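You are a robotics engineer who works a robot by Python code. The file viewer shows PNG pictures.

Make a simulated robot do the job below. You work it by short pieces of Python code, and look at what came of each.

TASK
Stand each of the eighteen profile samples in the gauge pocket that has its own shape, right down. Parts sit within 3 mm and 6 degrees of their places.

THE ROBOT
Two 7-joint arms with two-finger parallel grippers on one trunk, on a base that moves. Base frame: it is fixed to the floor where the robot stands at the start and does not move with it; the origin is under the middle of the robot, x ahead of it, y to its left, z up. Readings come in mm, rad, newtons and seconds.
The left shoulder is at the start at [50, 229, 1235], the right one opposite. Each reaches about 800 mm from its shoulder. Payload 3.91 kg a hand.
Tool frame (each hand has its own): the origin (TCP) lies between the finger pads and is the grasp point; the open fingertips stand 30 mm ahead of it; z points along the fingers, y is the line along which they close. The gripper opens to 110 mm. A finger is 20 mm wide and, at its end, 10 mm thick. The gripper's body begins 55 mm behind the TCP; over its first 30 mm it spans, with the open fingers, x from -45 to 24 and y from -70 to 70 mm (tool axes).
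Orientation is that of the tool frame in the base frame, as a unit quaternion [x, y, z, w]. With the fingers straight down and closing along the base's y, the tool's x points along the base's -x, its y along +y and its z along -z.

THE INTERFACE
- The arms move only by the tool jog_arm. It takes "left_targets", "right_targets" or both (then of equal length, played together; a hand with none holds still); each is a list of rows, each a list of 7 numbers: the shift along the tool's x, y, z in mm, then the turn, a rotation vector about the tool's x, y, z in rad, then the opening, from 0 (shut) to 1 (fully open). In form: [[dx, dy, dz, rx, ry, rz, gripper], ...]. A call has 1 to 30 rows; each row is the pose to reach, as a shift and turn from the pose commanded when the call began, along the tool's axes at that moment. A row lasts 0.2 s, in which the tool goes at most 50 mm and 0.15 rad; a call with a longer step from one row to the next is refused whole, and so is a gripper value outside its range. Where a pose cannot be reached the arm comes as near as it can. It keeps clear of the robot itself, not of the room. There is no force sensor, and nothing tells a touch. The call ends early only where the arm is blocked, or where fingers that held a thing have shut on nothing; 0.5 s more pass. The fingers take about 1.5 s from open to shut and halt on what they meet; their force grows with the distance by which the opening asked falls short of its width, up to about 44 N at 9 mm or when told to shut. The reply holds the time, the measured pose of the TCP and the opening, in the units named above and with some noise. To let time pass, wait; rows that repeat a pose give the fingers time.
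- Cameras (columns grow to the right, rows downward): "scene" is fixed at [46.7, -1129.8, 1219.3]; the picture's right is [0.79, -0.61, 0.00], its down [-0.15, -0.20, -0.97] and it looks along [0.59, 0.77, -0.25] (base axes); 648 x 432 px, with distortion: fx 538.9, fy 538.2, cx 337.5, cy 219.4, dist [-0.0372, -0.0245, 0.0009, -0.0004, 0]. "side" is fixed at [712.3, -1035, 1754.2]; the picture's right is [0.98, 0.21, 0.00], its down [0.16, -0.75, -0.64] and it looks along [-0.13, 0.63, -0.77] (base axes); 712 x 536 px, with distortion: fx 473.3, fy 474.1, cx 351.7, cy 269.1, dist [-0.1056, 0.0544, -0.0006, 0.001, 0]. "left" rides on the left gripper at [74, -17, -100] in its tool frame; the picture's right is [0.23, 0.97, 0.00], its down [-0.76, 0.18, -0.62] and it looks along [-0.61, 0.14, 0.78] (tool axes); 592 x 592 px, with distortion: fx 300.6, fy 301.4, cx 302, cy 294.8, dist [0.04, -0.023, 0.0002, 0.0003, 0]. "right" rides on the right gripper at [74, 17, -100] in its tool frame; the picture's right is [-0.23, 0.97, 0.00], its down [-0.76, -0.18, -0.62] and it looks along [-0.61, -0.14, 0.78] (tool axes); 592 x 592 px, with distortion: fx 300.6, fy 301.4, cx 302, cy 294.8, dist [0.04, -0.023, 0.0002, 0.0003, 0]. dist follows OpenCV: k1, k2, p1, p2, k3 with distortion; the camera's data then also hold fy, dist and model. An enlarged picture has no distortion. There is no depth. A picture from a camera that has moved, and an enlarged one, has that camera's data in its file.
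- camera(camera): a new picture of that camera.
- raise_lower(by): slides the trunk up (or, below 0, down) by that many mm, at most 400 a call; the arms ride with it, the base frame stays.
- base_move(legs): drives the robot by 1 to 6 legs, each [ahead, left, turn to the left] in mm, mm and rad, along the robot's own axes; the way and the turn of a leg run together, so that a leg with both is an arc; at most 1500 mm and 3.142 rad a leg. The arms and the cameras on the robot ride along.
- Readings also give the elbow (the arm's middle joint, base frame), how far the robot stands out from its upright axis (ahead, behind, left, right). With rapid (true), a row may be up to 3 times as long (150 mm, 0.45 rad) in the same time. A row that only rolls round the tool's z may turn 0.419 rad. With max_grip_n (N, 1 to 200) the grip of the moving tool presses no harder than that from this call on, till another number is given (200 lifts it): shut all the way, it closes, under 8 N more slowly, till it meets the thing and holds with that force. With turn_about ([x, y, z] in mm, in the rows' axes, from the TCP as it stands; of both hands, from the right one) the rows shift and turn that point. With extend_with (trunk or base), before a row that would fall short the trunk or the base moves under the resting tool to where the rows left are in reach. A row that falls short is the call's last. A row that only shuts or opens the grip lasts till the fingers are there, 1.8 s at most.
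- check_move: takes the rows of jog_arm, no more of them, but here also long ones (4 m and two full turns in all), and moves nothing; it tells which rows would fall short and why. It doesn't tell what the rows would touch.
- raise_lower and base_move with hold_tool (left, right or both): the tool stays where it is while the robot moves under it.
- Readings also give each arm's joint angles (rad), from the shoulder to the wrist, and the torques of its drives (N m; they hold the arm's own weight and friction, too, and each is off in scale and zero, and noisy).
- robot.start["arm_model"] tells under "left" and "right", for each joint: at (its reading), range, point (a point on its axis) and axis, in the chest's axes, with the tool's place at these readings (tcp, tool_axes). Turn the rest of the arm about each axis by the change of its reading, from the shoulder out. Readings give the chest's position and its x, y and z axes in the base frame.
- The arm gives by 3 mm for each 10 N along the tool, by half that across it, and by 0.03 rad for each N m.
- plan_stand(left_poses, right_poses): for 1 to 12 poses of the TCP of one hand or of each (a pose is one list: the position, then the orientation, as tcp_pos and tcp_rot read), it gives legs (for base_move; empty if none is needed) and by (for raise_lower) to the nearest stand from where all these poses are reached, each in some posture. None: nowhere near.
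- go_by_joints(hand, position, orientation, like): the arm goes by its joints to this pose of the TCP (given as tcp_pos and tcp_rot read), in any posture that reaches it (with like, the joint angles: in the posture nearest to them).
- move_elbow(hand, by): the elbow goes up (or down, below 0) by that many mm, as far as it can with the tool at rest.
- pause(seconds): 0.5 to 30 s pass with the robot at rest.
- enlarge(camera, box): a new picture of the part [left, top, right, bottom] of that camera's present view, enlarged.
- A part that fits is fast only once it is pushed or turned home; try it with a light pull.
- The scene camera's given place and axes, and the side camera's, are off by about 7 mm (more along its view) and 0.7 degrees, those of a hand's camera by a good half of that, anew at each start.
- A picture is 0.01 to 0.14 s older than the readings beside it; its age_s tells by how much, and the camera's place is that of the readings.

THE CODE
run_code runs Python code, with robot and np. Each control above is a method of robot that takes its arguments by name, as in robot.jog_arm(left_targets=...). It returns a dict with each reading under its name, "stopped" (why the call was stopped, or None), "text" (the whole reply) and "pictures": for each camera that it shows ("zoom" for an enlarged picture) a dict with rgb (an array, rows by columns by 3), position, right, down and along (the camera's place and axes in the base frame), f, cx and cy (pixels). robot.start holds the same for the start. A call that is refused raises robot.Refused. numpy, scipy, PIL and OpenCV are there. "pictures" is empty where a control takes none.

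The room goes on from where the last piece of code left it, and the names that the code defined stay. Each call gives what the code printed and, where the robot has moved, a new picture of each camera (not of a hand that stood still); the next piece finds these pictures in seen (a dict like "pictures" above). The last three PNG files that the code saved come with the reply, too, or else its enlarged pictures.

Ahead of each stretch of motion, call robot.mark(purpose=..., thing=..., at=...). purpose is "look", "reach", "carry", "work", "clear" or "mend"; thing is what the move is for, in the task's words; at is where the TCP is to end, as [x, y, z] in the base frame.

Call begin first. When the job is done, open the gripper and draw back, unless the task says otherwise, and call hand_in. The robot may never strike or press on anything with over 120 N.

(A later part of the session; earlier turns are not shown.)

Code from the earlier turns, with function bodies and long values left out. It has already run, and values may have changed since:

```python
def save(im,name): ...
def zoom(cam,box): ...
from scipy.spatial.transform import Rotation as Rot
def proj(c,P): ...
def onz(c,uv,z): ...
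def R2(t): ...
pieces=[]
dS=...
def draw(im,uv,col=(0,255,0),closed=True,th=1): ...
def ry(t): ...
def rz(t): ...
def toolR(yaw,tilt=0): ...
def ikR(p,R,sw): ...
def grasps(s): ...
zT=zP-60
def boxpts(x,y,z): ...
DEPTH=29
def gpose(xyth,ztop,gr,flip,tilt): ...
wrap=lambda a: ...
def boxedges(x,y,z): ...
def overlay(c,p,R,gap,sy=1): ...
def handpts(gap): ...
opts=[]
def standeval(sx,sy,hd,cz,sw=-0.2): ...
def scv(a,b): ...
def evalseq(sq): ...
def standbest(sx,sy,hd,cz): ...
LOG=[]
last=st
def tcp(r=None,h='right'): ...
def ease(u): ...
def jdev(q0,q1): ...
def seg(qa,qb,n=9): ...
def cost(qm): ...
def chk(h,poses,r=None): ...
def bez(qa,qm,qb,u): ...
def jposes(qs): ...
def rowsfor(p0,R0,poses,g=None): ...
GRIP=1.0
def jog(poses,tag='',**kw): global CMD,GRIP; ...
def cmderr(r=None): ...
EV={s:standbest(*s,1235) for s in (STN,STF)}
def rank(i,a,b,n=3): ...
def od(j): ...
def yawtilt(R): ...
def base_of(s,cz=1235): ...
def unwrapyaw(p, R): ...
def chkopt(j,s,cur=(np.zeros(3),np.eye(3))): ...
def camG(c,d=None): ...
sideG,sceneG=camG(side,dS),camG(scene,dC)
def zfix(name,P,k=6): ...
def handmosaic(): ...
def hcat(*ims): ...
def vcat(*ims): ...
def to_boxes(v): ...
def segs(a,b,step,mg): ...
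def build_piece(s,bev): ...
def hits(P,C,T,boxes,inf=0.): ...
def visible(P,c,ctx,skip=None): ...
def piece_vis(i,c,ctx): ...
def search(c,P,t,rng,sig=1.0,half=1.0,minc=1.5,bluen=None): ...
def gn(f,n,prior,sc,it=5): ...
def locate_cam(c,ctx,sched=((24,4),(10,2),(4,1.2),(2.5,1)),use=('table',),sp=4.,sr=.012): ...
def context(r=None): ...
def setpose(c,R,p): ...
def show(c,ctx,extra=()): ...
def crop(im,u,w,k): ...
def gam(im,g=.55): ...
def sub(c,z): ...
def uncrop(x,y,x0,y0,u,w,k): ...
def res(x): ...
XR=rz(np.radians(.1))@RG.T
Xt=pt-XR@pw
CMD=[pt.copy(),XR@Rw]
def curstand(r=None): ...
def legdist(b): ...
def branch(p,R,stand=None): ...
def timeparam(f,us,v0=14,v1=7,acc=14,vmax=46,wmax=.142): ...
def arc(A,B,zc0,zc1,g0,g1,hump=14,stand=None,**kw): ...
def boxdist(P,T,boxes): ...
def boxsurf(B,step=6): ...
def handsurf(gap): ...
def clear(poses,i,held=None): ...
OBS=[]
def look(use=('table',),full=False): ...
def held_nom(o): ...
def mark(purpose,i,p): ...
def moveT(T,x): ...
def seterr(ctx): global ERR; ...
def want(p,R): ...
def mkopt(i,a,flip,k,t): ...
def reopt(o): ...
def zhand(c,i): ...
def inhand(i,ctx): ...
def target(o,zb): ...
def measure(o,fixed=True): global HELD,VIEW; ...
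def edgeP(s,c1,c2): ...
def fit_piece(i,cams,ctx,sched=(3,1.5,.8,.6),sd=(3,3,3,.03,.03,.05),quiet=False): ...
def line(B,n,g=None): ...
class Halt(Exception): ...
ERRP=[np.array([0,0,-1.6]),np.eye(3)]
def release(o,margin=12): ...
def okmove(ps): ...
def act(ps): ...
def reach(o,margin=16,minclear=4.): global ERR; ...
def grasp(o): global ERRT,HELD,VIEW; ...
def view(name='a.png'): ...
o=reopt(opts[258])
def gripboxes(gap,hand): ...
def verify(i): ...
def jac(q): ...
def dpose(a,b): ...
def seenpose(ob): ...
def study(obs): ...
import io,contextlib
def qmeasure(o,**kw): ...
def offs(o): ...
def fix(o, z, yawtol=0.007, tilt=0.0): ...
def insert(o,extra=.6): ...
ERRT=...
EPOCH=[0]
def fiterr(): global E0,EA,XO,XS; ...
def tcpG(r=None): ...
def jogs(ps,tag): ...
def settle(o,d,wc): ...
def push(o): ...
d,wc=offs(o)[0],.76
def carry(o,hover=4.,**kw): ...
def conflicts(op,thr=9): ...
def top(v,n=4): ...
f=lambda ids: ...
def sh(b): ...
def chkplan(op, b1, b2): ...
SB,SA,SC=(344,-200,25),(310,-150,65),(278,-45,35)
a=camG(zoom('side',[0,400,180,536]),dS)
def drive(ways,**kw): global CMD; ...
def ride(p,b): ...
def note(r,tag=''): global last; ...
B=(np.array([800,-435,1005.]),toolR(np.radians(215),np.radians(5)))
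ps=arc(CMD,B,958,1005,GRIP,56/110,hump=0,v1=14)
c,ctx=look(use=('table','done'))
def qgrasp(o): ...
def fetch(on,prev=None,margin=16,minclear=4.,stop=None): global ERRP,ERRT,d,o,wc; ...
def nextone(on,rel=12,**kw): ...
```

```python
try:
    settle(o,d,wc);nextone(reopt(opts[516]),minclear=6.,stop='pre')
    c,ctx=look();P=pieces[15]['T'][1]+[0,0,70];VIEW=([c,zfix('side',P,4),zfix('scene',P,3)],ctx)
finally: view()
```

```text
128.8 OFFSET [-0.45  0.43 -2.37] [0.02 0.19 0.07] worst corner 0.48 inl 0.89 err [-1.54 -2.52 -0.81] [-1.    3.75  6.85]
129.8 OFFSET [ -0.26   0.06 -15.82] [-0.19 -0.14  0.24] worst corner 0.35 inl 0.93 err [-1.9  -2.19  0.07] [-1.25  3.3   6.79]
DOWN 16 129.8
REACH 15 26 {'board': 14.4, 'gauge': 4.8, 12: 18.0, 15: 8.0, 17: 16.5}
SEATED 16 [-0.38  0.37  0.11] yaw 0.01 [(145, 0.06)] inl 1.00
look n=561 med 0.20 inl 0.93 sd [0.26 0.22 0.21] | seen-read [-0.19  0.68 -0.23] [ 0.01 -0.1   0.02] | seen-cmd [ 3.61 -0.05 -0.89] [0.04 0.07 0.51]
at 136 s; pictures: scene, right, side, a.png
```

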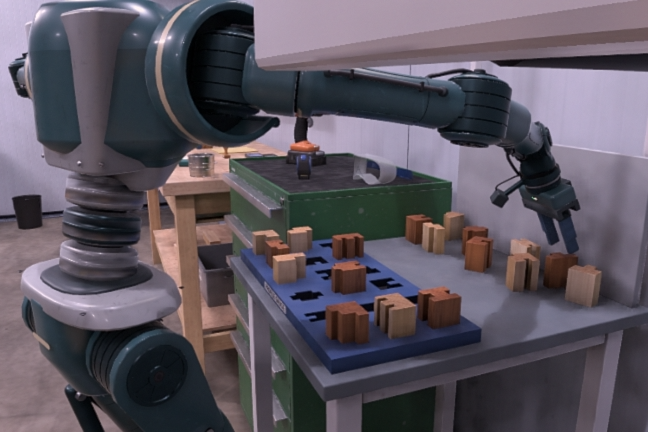

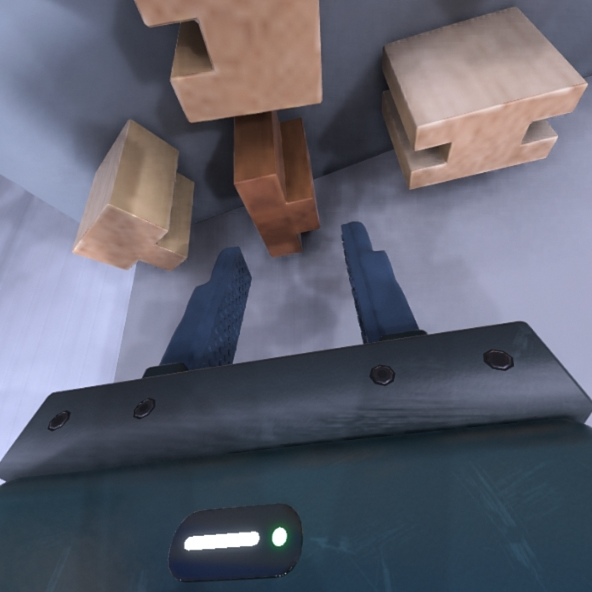

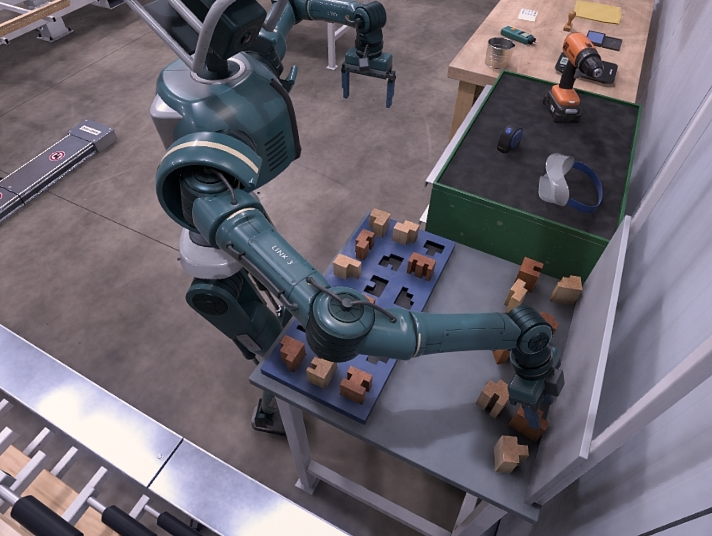

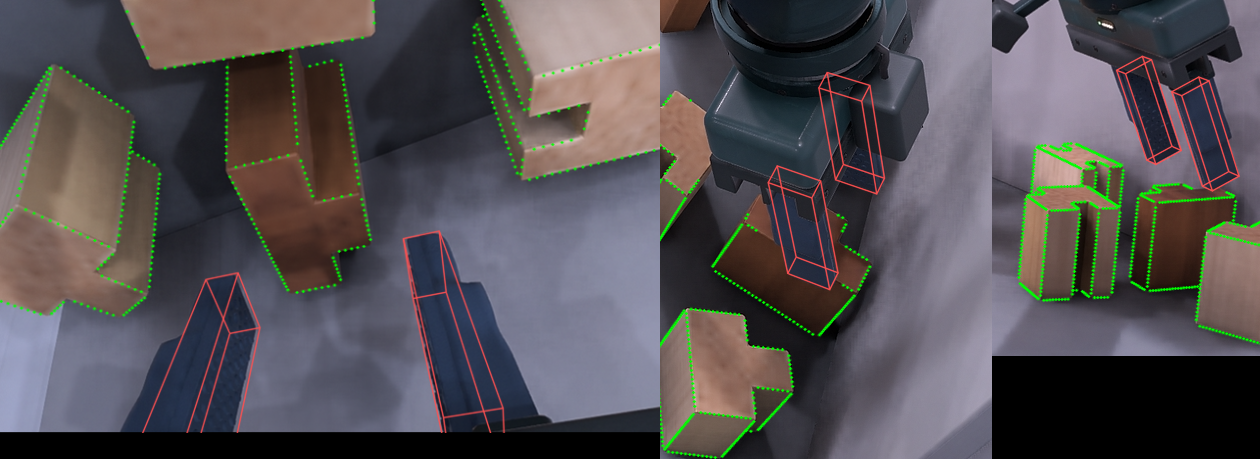

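```python
try:
    qgrasp(o);fiterr();ERRP=EA(o['P'][3]+[0,0,20]);carry(o,hover=4.,minclear=3.5);d,wc=qmeasure(o)
finally: view()
```

```text
fit 15 [(128, 0.03), (69, 0.25), (112, 0.08)] inl 0.91 sd [0.04 0.04 0.04] [0.05 0.05 0.1 ] moved [ 0.17 -0.08 -0.06] [-0.02 -0.03  0.27]
gap 31.6 w 31.9
fit 15 [(73, 0.04), (80, 0.17), (102, 0.07)] inl 0.87 sd [0.05 0.05 0.05] [0.11 0.11 0.11] moved [ 0.19 -0.12 -0.04] [ 0.02 -0.07 -0.12]
CARRY 15 27 74 10 {'gauge': 16.9, 'board_s': 10.2, 13: 17.1} at bottom {'gauge': 10.0}
[1.173, 1.192, -1.504, 1.836, -1.412, 1.532, 1.037]
144.4 OFFSET [ 0.45 -0.08  4.04] [-0.25 -0.26  0.44] worst corner 0.58 inl 0.94 err [ 0.16 -2.57 -1.37] [-3.91 -1.5   8.59]
at 144 s; pictures: scene, right, side, a.png
```

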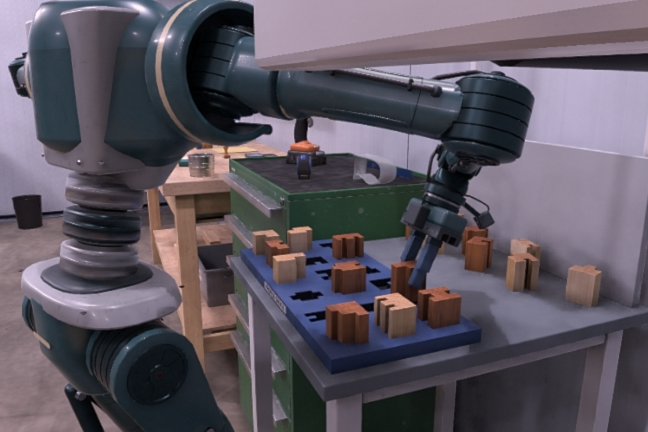

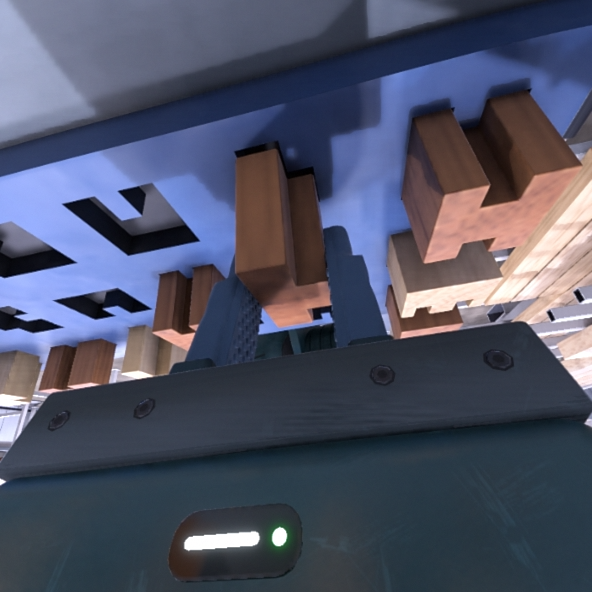

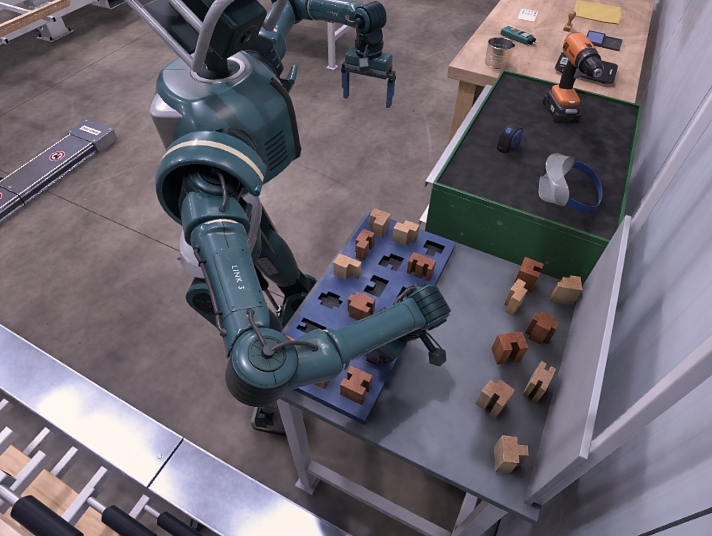

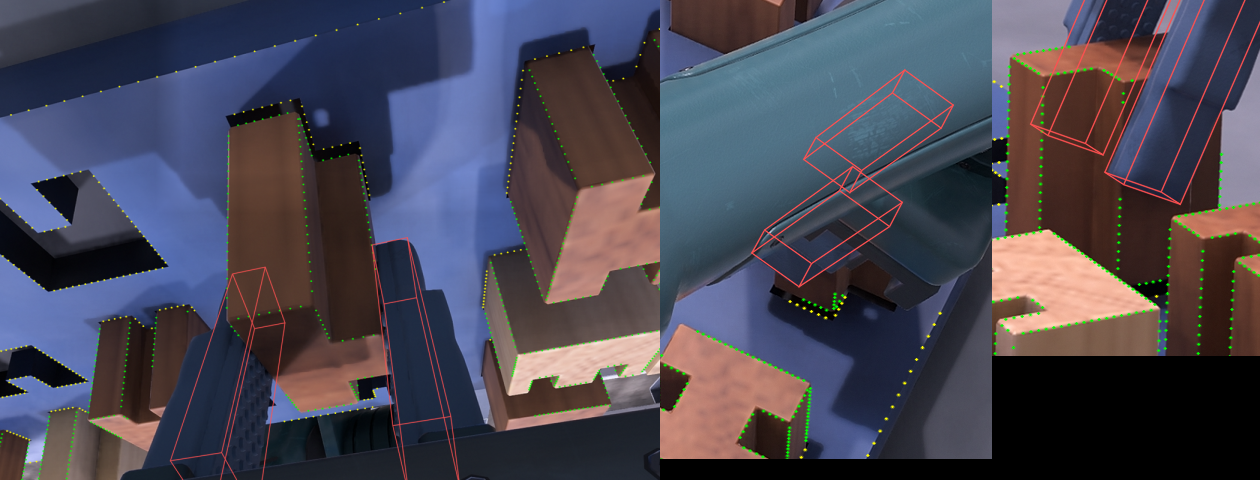

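```python
def handsurf(gap):
    g=gap/2;B=[]
    for sg in (1,-1):
        for x,t,z0,z1 in ((10,10.5,0,30),(11,17,-45,3)):
            y=sorted([sg*g,sg*(g+t)]);B.append([[-x,y[0],z0],[x,y[1],z1]])
    return np.vstack([boxsurf(np.array(B,float),5),boxsurf(np.array([[[-24,-57,-105],[24,57,-55]],[[-45,-21,-105],[-24,21,-60]]],float),15)])
def reopt(o,depth=None):
    global DEPTH
    DEPTH=depth or o.get('depth',29);n=mkopt(*[o[k] for k in ('i','a','flip','k','t')]);n['depth']=DEPTH;DEPTH=29;return n
_fiterr=fiterr
def fiterr():
    global EA
    r=_fiterr();f=EA;Q=Rot.from_rotvec(np.mean([dpose(ob['cmd'],seenpose(ob))[3:] for ob in OBS[EPOCH[-1]:]]+[np.zeros(3)],0)).as_matrix()
    EA=lambda p:[f(p)[0],Q];return r
try:
    settle(o,d,wc);nextone(reopt(opts[478],21))
finally: view()
```

```text
145.2 OFFSET [-0.41 -0.49 -1.39] [-0.6  -0.11  0.5 ] worst corner 0.75 inl 0.99 err [-0.04 -2.71 -0.6 ] [-3.93 -0.77  9.37]
146.0 OFFSET [  0.32  -0.46 -15.72] [-0.63 -0.1   0.43] worst corner 0.68 inl 0.99 err [ 0.33 -3.16  0.46] [-3.57  0.84  9.68]
DOWN 15 146.0
REACH 13 14 {'gauge': 17.0, 13: 8.0}
SEATED 15 [0.22 0.12 0.08] yaw 0.59 [(123, 0.05)] inl 1.00
fit 13 [(164, 0.09), (162, 0.08), (198, 0.07)] inl 0.90 sd [0.03 0.04 0.04] [0.05 0.05 0.07] moved [ 0.25 -0.09 -0.04] [-0.02 -0.04  0.01]
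gap 46.8 w 48.1
fit 13 [(139, 0.09), (134, 0.09), (178, 0.06)] inl 0.92 sd [0.03 0.03 0.04] [0.07 0.07 0.07] moved [-0.33  0.03  0.06] [-0.28  0.06 -0.68]
CARRY 13 15 30 48 {0: 13.7} at bottom {0: 4.7, 11: 14.4}
[1.262, 0.452, -1.571, 1.927, -1.883, 1.532, 0.335]
155.5 OFFSET [0.01 0.94 3.13] [ 0.57 -0.04  0.03] worst corner 0.95 inl 0.95 err [-2.57  0.1  -1.39] [ 0.31 -0.44  8.01]
at 156 s; pictures: scene, right, side, a.png
```

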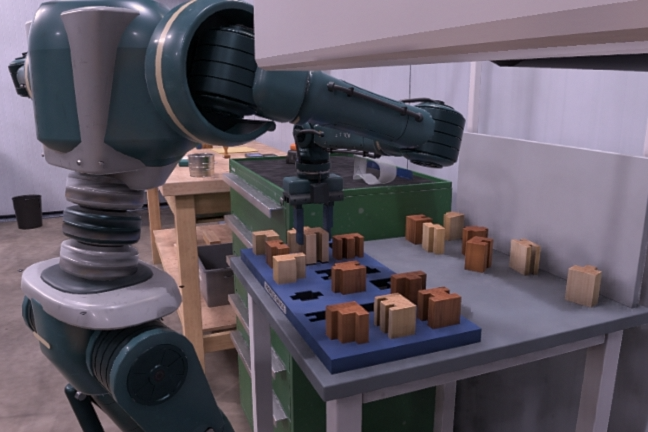

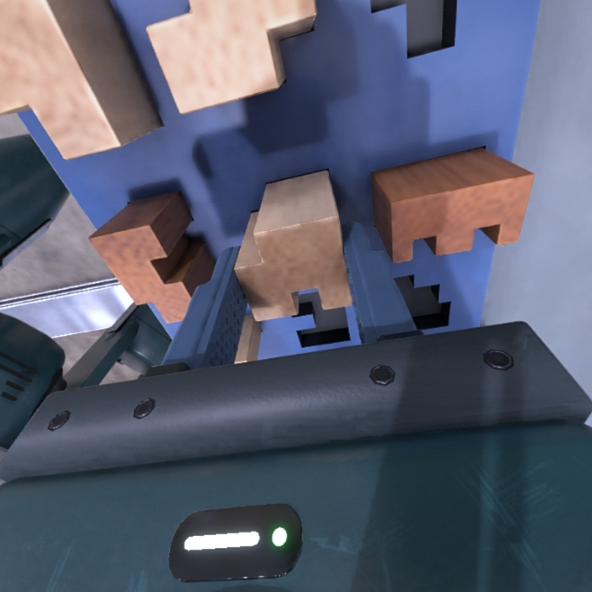

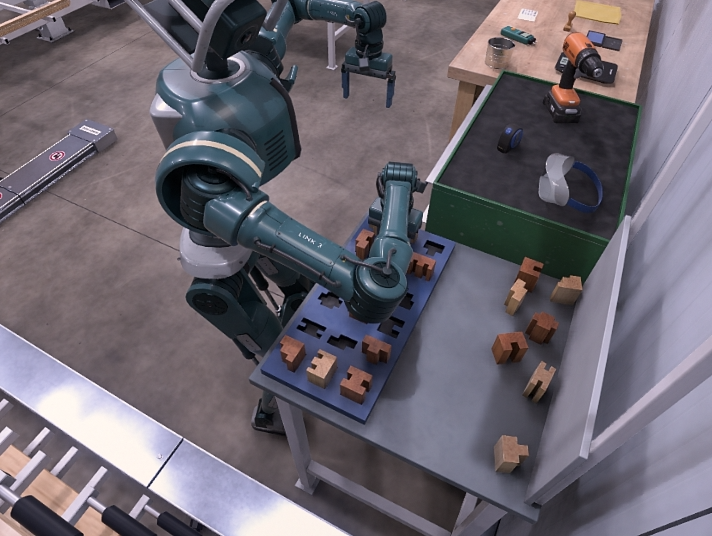

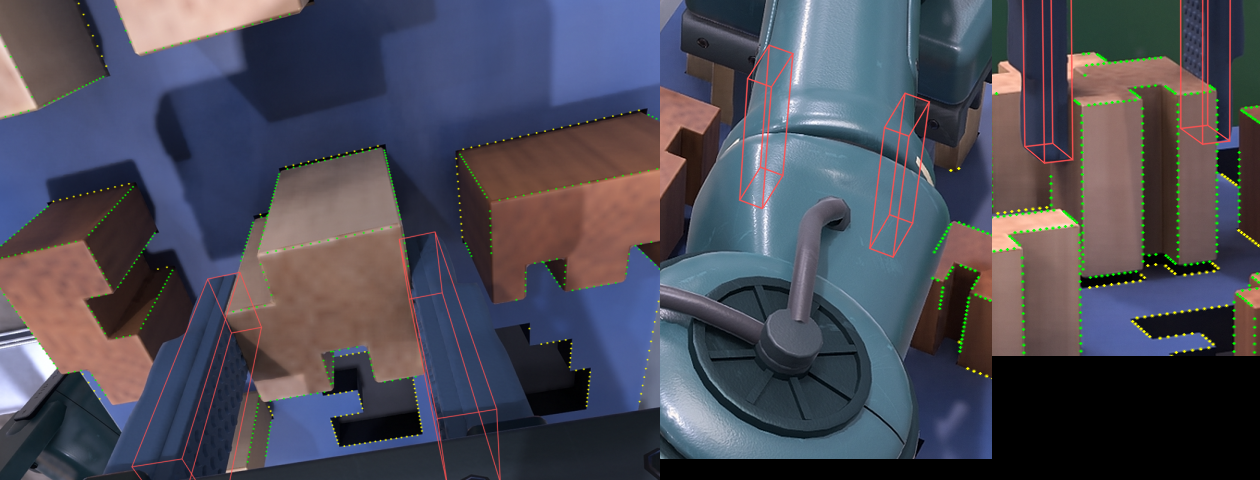

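```python
try:
    settle(o,d,wc);nextone(reopt(opts[352]),rel=9)
finally: view()
```

```text
156.4 OFFSET [ 0.48 -0.19 -2.28] [ 0.78 -0.16 -0.03] worst corner 0.49 inl 0.96 err [-2.19 -0.21 -1.48] [0.74 0.01 6.46]
157.2 OFFSET [ -0.02  -0.12 -15.92] [ 0.37 -0.04  0.06] worst corner 0.14 inl 0.97 err [-2.18 -0.16 -0.61] [-1.   -0.45  7.88]
DOWN 13 157.2
REACH 9 12 {'gauge': 5.6, 9: 8.0}
SEATED 13 [-0.11 -0.12  0.02] yaw 0.34 [(162, 0.05)] inl 0.99
fit 9 [(144, 0.18), (171, 0.12), (177, 0.07)] inl 0.86 sd [0.02 0.04 0.05] [0.05 0.04 0.07] moved [ 0.01 -0.13  0.  ] [-0.   -0.01 -0.01]
gap 53.6 w 54.1
fit 9 [(134, 0.05), (168, 0.15), (179, 0.1)] inl 0.89 sd [0.02 0.03 0.03] [0.08 0.06 0.06] moved [-0.52 -0.03 -0.38] [ 0.12 -0.12  0.31]
CARRY 9 20 30 10 {} at bottom {'gauge': 11.0, 13: 12.6, 16: 15.7}
[1.131, 0.747, -1.442, 1.948, -1.585, 1.515, 1.606]
167.5 OFFSET [ 0.19 -1.5   5.67] [ 0.08 -0.14 -0.15] worst corner 1.56 inl 0.98 err [-1.89 -2.95  0.3 ] [-1.34 -1.8   4.37]
at 167 s; pictures: scene, right, side, a.png
```

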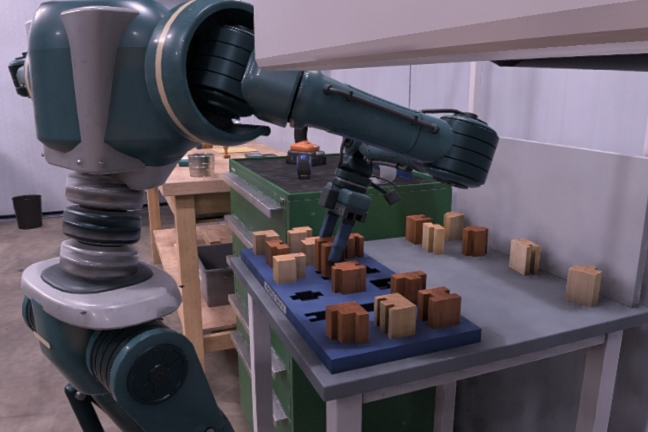

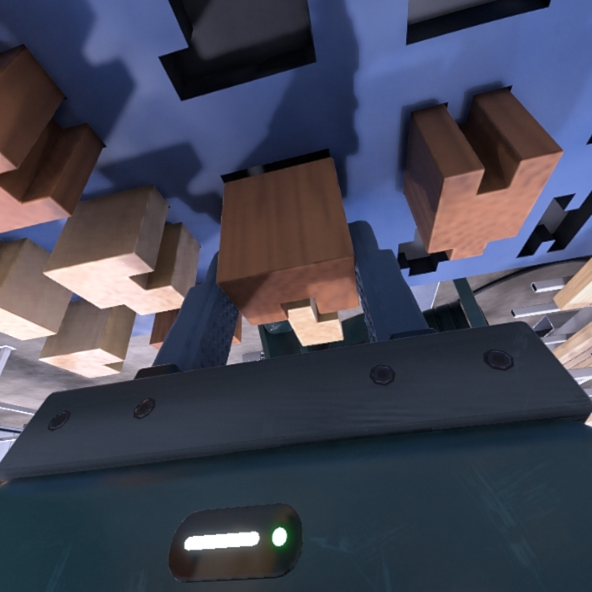

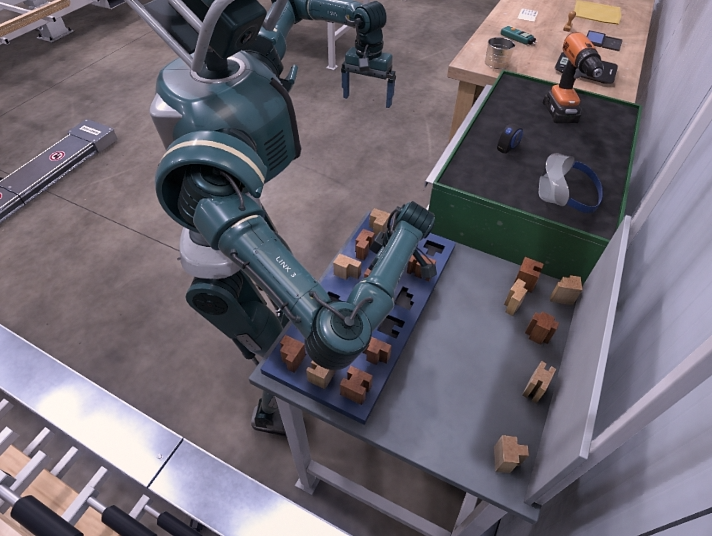

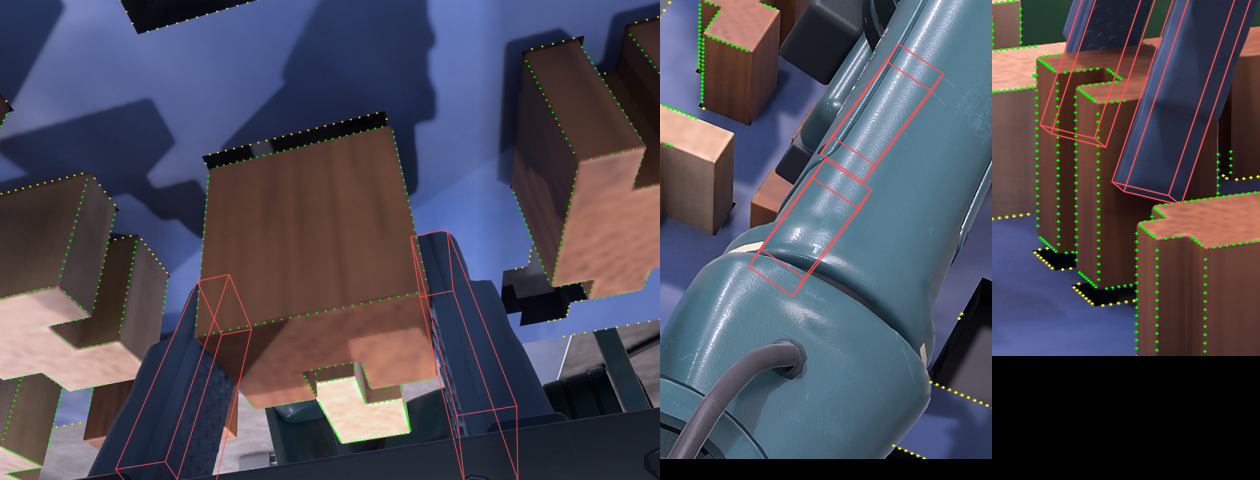

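```python
try: settle(o,d,wc)
finally: view()
S,c=curstand();SBn=(c[0],c[1],S[2]);EV[SBn]=standbest(*S,1233)
for j,v in rank(8,SBn,SBn,5): print(j,v,od(j),chkplan(opts[j],SBn,SBn),conflicts(opts[j],16))
```

```text
168.6 OFFSET [-0.    0.49 -3.71] [-0.05 -0.2   0.02] worst corner 0.50 inl 0.97 err [-1.89 -2.29 -1.22] [-3.37 -2.47  6.63]
169.4 OFFSET [  0.11   0.37 -15.87] [-0.01 -0.17 -0.06] worst corner 0.39 inl 0.97 err [-1.77 -2.   -0.31] [-1.78 -1.2   5.55]
DOWN 9 169.4
327 0.51 ax1 t-40 175>0 ['ok', 'ok'] {('pick', 5): 11.0, ('place', 16): 11.0}
328 0.38 ax1 t-35 175>0 ['ok', 'ok'] {}
329 0.2 ax1 t-30 175>0 ['ok', 'ok'] {}
322 0.15 ax1 t30 -5>-180 ['ok', 'ok'] {}
330 -0.01 ax1 t-25 175>0 ['ok', 'ok'] {}
at 169 s; pictures: scene, right, side, a.png
```

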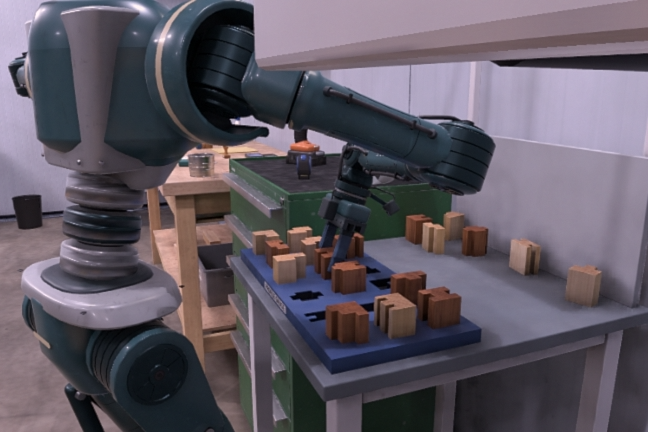

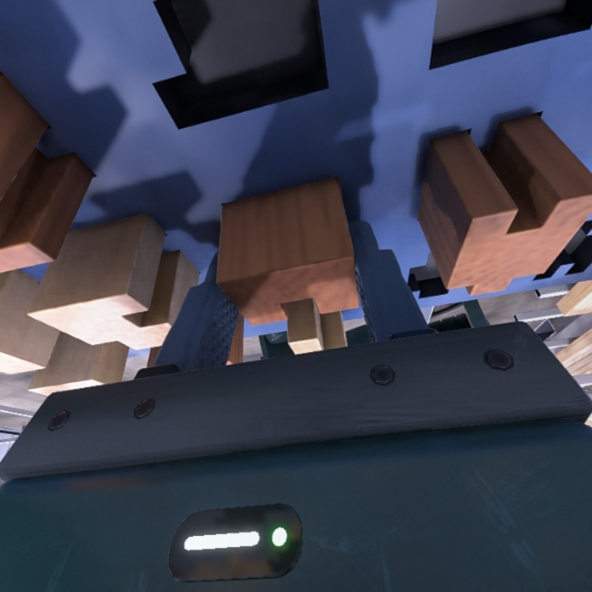

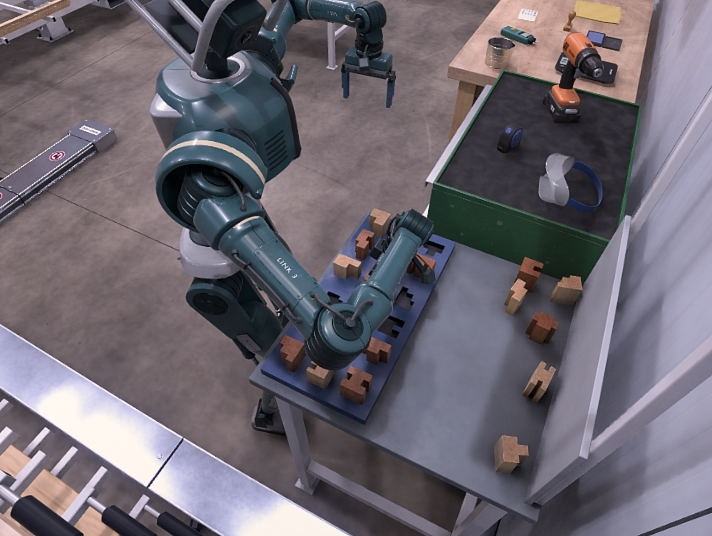

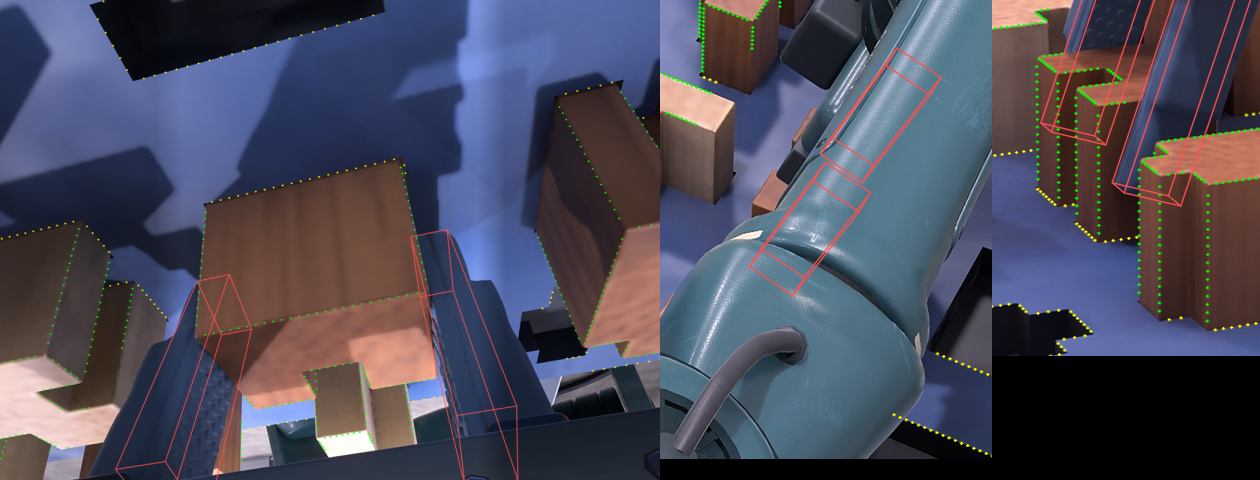

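```python
try: nextone(reopt(opts[328]),minclear=5.)
finally: view()
```

```text
REACH 8 13 {'gauge': 3.3, 8: 8.0}
SEATED 9 [-0.02  0.56  0.01] yaw -0.09 [(164, 0.07)] inl 0.99
fit 8 [(70, 0.11), (98, 0.1), (160, 0.08)] inl 0.90 sd [0.04 0.06 0.06] [0.05 0.05 0.13] moved [ 0.16 -0.23  0.  ] [ 0.01 -0.02  0.59]
gap 39.5 w 39.9
fit 8 [(50, 0.17), (96, 0.18), (130, 0.21)] inl 0.80 sd [0.05 0.07 0.07] [0.13 0.1  0.13] moved [0.1  0.07 0.07] [ 0.09 -0.07  0.52]
CARRY 8 28 45 48 {'gauge': 17.5, 9: 15.8, 16: 15.1} at bottom {'gauge': 10.3}
[1.229, 1.026, -1.717, 2.169, -1.349, 1.314, -1.651]
181.3 OFFSET [ 0.16 -0.17  3.9 ] [ 0.32 -0.41 -0.78] worst corner 0.54 inl 0.90 err [-2.43 -2.91 -1.02] [-3.03 -3.31  5.56]
at 181 s; pictures: scene, right, side, a.png
```

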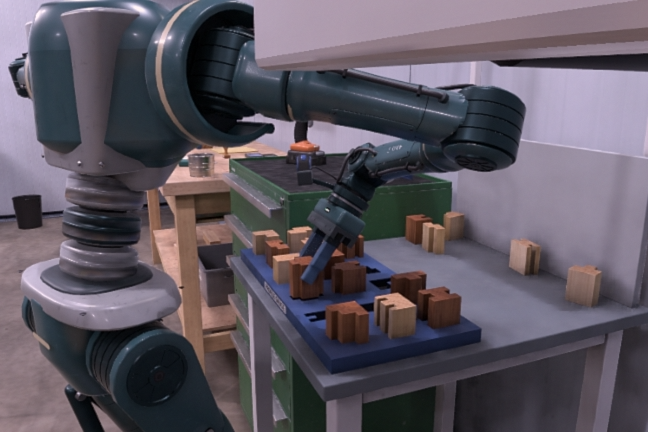

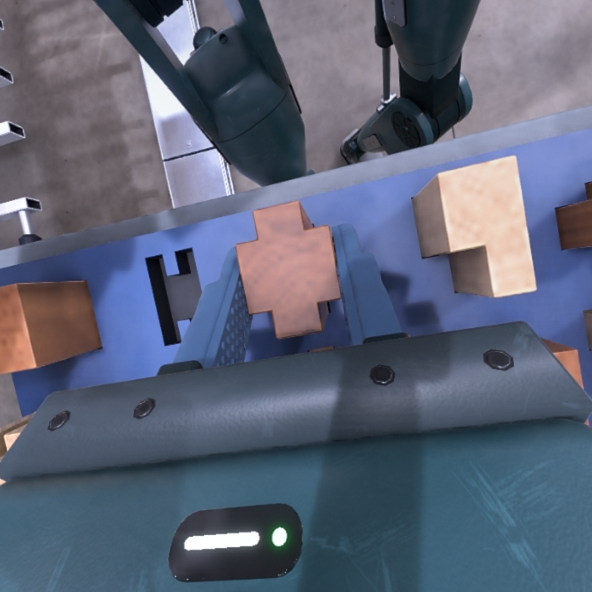

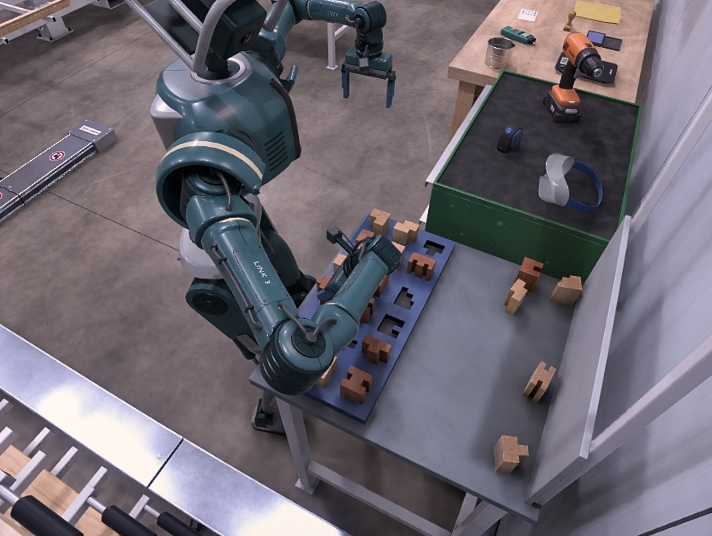

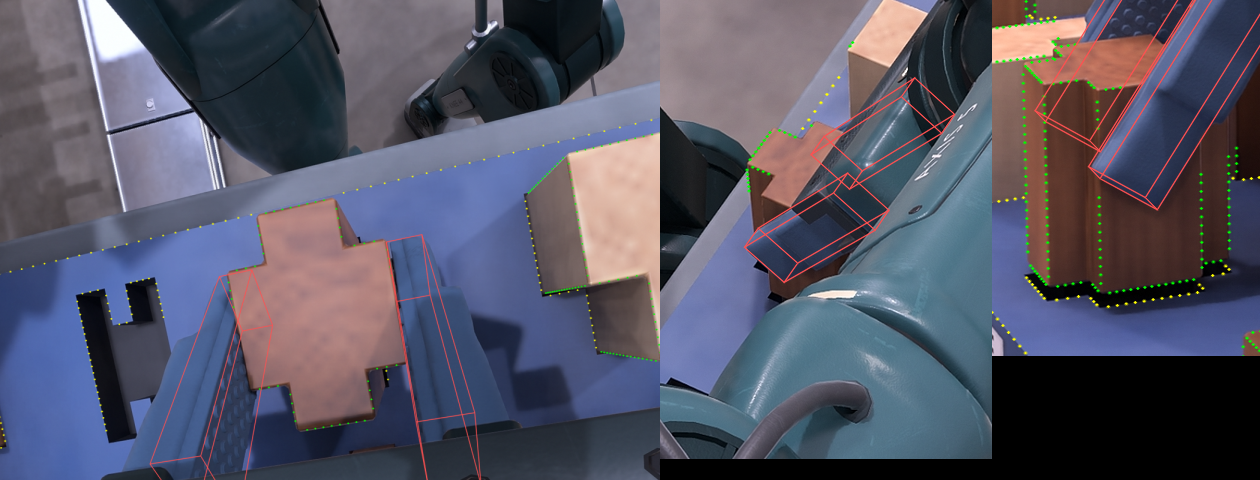

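```python
try: settle(o,d,wc)
finally: view()
release(o);ERR=EA([1030,-425,1000])
B=(np.array([1035,-420,1000.]),toolR(np.radians(-2),np.radians(20)));ps=arc(CMD,B,958,1000,GRIP,64/110,hump=10,v1=12);cl=clear(act(ps[2:]),8);print(len(ps),cl)
assert min([v for k,v in cl.items()]+[99])>5
okmove(ps);mark('reach',17,opts[552]['P'][0]);jog(ps,'up');verify(8)
drive([SA],hold_tool='right');print(last['right_joint angles'],context()['arm'][0][1])
c,ctx=look();save(show(c,ctx),'a.png')
```

```text
182.1 OFFSET [ 0.43 -0.08 -1.52] [ 0.64 -0.5  -0.3 ] worst corner 0.53 inl 0.95 err [-2.15 -3.39 -0.52] [-3.09 -2.85  1.09]
182.9 OFFSET [ -0.37  -0.35 -15.69] [-0.06  0.03 -0.17] worst corner 0.43 inl 0.97 err [-2.48 -3.64  0.55] [-0.79 -1.    2.54]
DOWN 8 182.9
13 {}
SEATED 8 [-0.56 -0.5   0.09] yaw -0.10 [(154, 0.08), (151, 0.1)] inl 0.92
stand [ 309.92 -151.56 1233.02] 65.30842269135198 t 192.9
read-cmd [0. 0. 0.] [0. 0. 0.]
[1.471, 2.285, -1.74, 1.44, -1.592, 1.007, -2.796] [ 684.98 -477.04 1247.72]
look n=354 med 0.22 inl 0.97 sd [0.77 0.83 0.71] | seen-read [-0.54  0.89 -0.1 ] [-0.01 -0.2   0.1 ] | seen-cmd [ 3.13 -2.28 -1.19] [-0.01 -0.2   0.1 ]
at 193 s; pictures: scene, right, left, side, a.png
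```

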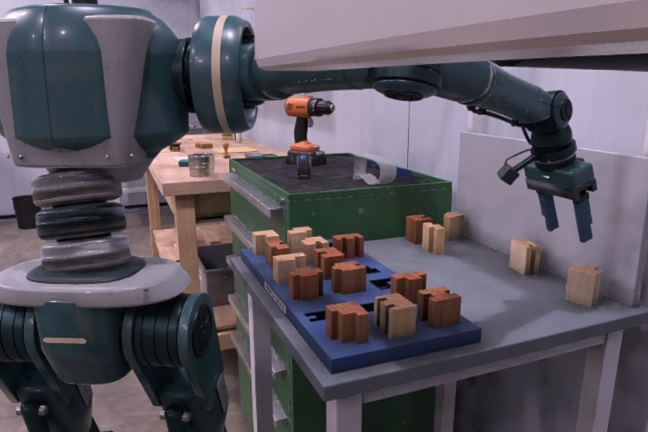

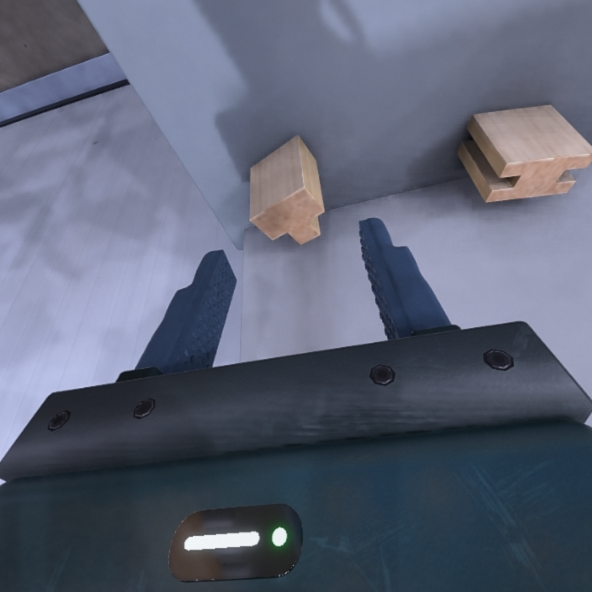

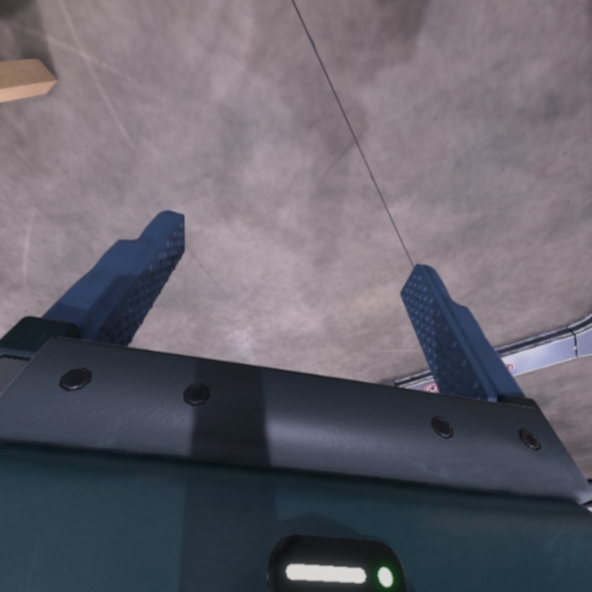

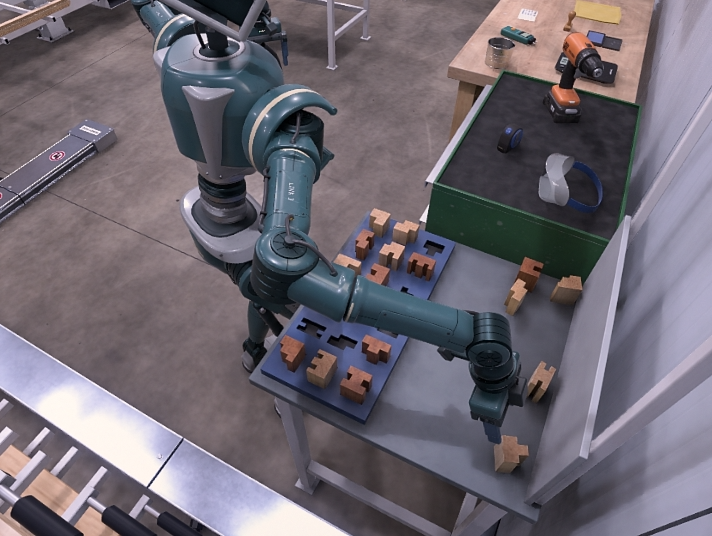

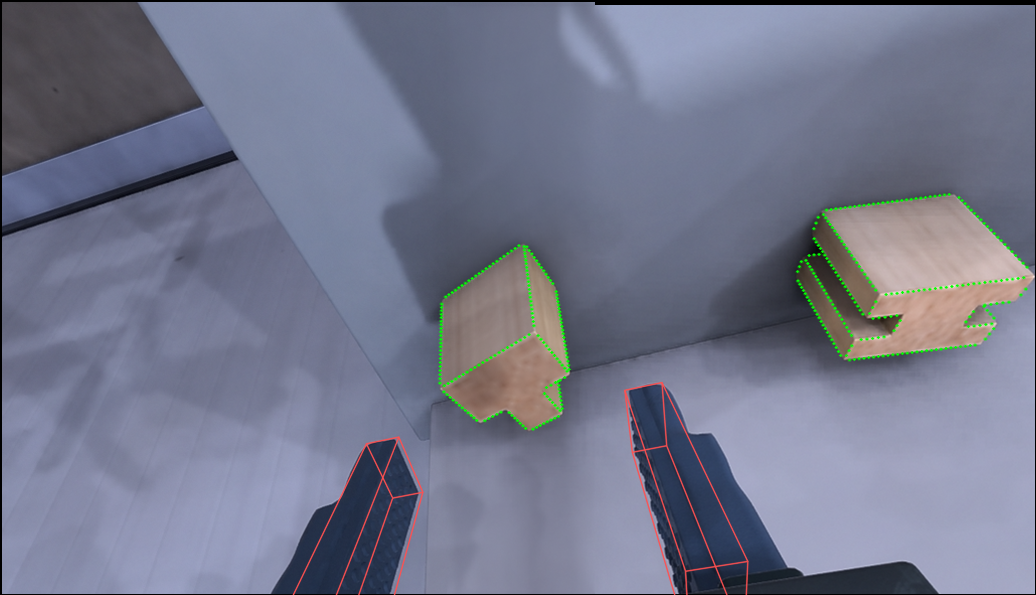

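```python
S,c=curstand();SAn=(c[0],c[1],S[2]);EV[SAn]=standbest(*S,1233)
print(3,chkplan(opts[109],SAn,SAn))
def chkseq(seq):
    bc,Rc=base_of(curstand()[0]);cur=CMD;ps=[];ends=[]
    for b,p,R,n in seq:
        bb,Rb=base_of(sh(b));M=Rc@Rb.T;Q=(M@(p-bb)+bc,M@R)
        a=arc(cur,Q,0,0,.5,.5,hump=0,vmax=10,wmax=.03);ps+=[a[k] for k in np.linspace(-1,len(a)-1,n+1)[1:].round().astype(int)];ends.append(len(ps));cur=Q
    t=robot.check_move(right_targets=rowsfor(*CMD,ps))['text'];return 'ok' if t.startswith('every') else str(ends)+t[28:150]
for C in ((278,-45,35),(278,-45,25),(278,-20,35),(260,-45,40)):
    EV[C]=standbest(*sh(C),1233)
    print(C,'17 place',[round(float(EV[C][0][j,2:].min()),2) for j in (555,556,557)],[(i,od(rank(i,C,C)[0][0]),rank(i,C,C)[0]) for i in (12,5,2)])
    op=opts[557];b_=base_of(sh(C));print('   branch',np.degrees(branch(op['P'][3],op['R'][3],sh(C))),chkseq([(SAn,op['P'][1]-[60,0,0],op['R'][1],8),(C,op['P'][2],op['R'][2],12),(C,op['P'][3],op['R'][3],1)]))
op=opts[557];print('pick 557',chkseq([(SAn,op['P'][1]-[60,0,0],op['R'][1],8),(SAn,op['P'][0],op['R'][0],2)]))
save(np.zeros((8,8,3)),'a.png')
```

```text
3 ['ok', 'ok']
(278, -45, 35) 17 place [-0.4, -0.43, -0.45] [(12, 'ax1 t-35 172>-90', (452, 0.37)), (5, 'ax0 t-10 -102>-180', (207, 0.61)), (2, 'ax1 t-20 179>-180', (104, 0.77))]
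   branch 89.99999999999999 [8, 20, 21] row 20, 21 (row 20: joint 1, 2 at its end (1 is at the shoulder); short by 45.0 mm and 0.087 rad; another posture of the 
(278, -45, 25) 17 place [-0.11, -0.1, -0.06] [(12, 'ax1 t-40 172>-90', (451, 0.21)), (5, 'ax0 t-30 -102>0', (218, 0.23)), (2, 'ax1 t-30 179>-180', (102, 0.62))]
   branch 90.0 ok
(278, -20, 35) 17 place [-0.43, -0.44, -0.45] [(12, 'ax1 t-35 172>-90', (452, 0.25)), (5, 'ax0 t-10 -102>-180', (207, 0.66)), (2, 'ax1 t-20 179>-180', (104, 0.87))]
   branch 89.99999999999999 [8, 20, 21] row 20, 21 (row 20: joint 1, 2 at its end (1 is at the shoulder); short by 21.0 mm and 0.052 rad; another posture of the 
(260, -45, 40) 17 place [-0.36, -0.38, -0.39] [(12, 'ax1 t-35 172>-90', (452, 0.31)), (5, 'ax0 t-10 -102>-180', (207, 0.64)), (2, 'ax1 t20 -1>0', (97, 0.87))]
   branch 89.99999999999999 [8, 20, 21] row 20, 21 (row 20: joint 1, 2 at its end (1 is at the shoulder); short by 6.0 mm and 0.017 rad; another posture of the a
pick 557 ok
at 193 s; pictures: scene, side, a.png
```

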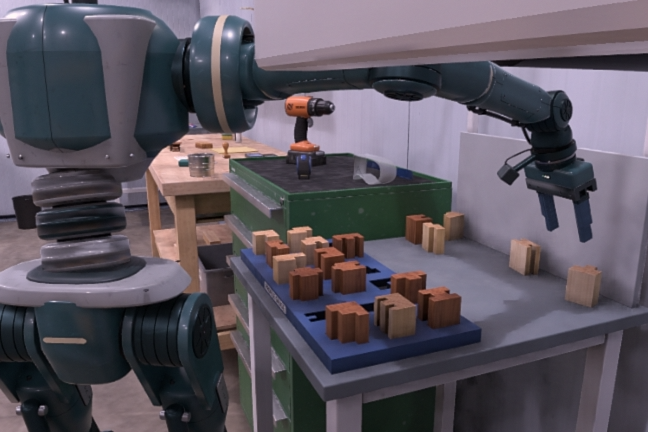

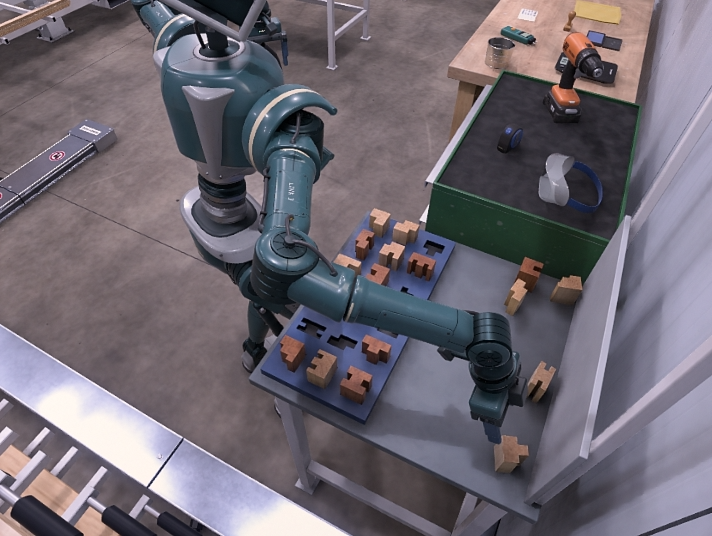

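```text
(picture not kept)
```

```python
on=reopt(opts[109]);on['P'][0]=on['P'][0]-[4,0,0]
try:
    fetch(on,margin=13,minclear=6.,stop='pre')
    c,ctx=look();P=pieces[3]['T'][1]+[0,0,70];VIEW=([c,zfix('side',P,5),zfix('scene',P,4)],ctx);print(last['right_joint angles'])
finally: view()
```

```text
REACH 3 13 {'board': 12.6, 'gauge': 4.8, 3: 5.4}
Traceback (most recent call last):
  File "code72", line 4, in <module>
    fetch(on,margin=13,minclear=6.,stop='pre')
    ~~~~~^^^^^^^^^^^^^^^^^^^^^^^^^^^^^^^^^^^^^
  File "code63", line 11, in fetch
    o=on;fiterr();ERRT=EA(o['P'][0]);reach(o,margin,minclear)
                                     ~~~~~^^^^^^^^^^^^^^^^^^^
  File "code44", line 17, in reach
    if min([v for k,v in cl.items() if k!='gauge']+[99])<minclear: raise Halt('clearance')
                                                                   ^^^^^^^^^^^^^^^^^^^^^^^
Halt: clearance
at 193 s; pictures: a.png
```

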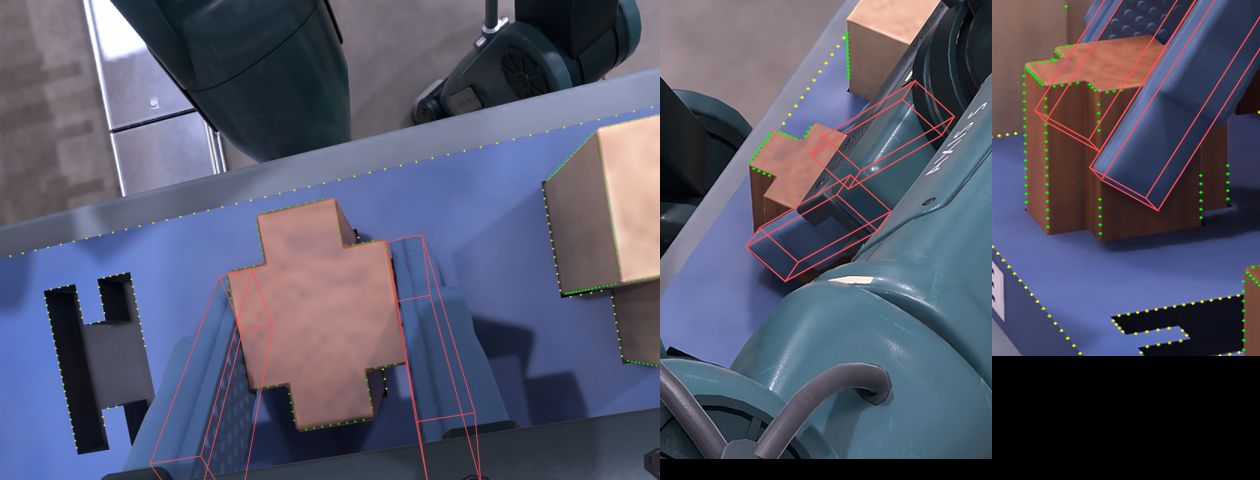

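```python
try:
    fetch(on,margin=13,minclear=5.,stop='pre')
    c,ctx=look();P=pieces[3]['T'][1]+[0,0,70];VIEW=([c,zfix('side',P,5),zfix('scene',P,4)],ctx);print(last['right_joint angles'])
finally: view()
im=show(c,ctx)
for xx,col in ((1147,(255,0,0)),(1137,(0,255,255))): draw(im,proj(c,np.array([[xx,-80,zT],[xx,46,zT]])),col,False)
save(gam(im,.7),'b.png')
```

```text
REACH 3 13 {'board': 12.6, 'gauge': 4.8, 3: 5.4}
look n=219 med 0.28 inl 0.95 sd [0.36 0.4  0.5 ] | seen-read [-0.56  0.26 -0.92] [ 0.06 -0.12 -0.02] | seen-cmd [ 3.11  3.31 -0.71] [-0.01 -0.05 -0.08]
[1.33, 1.312, -1.623, 1.164, -1.852, 0.976, -2.276]
at 196 s; pictures: scene, right, side, a.png, b.png
```

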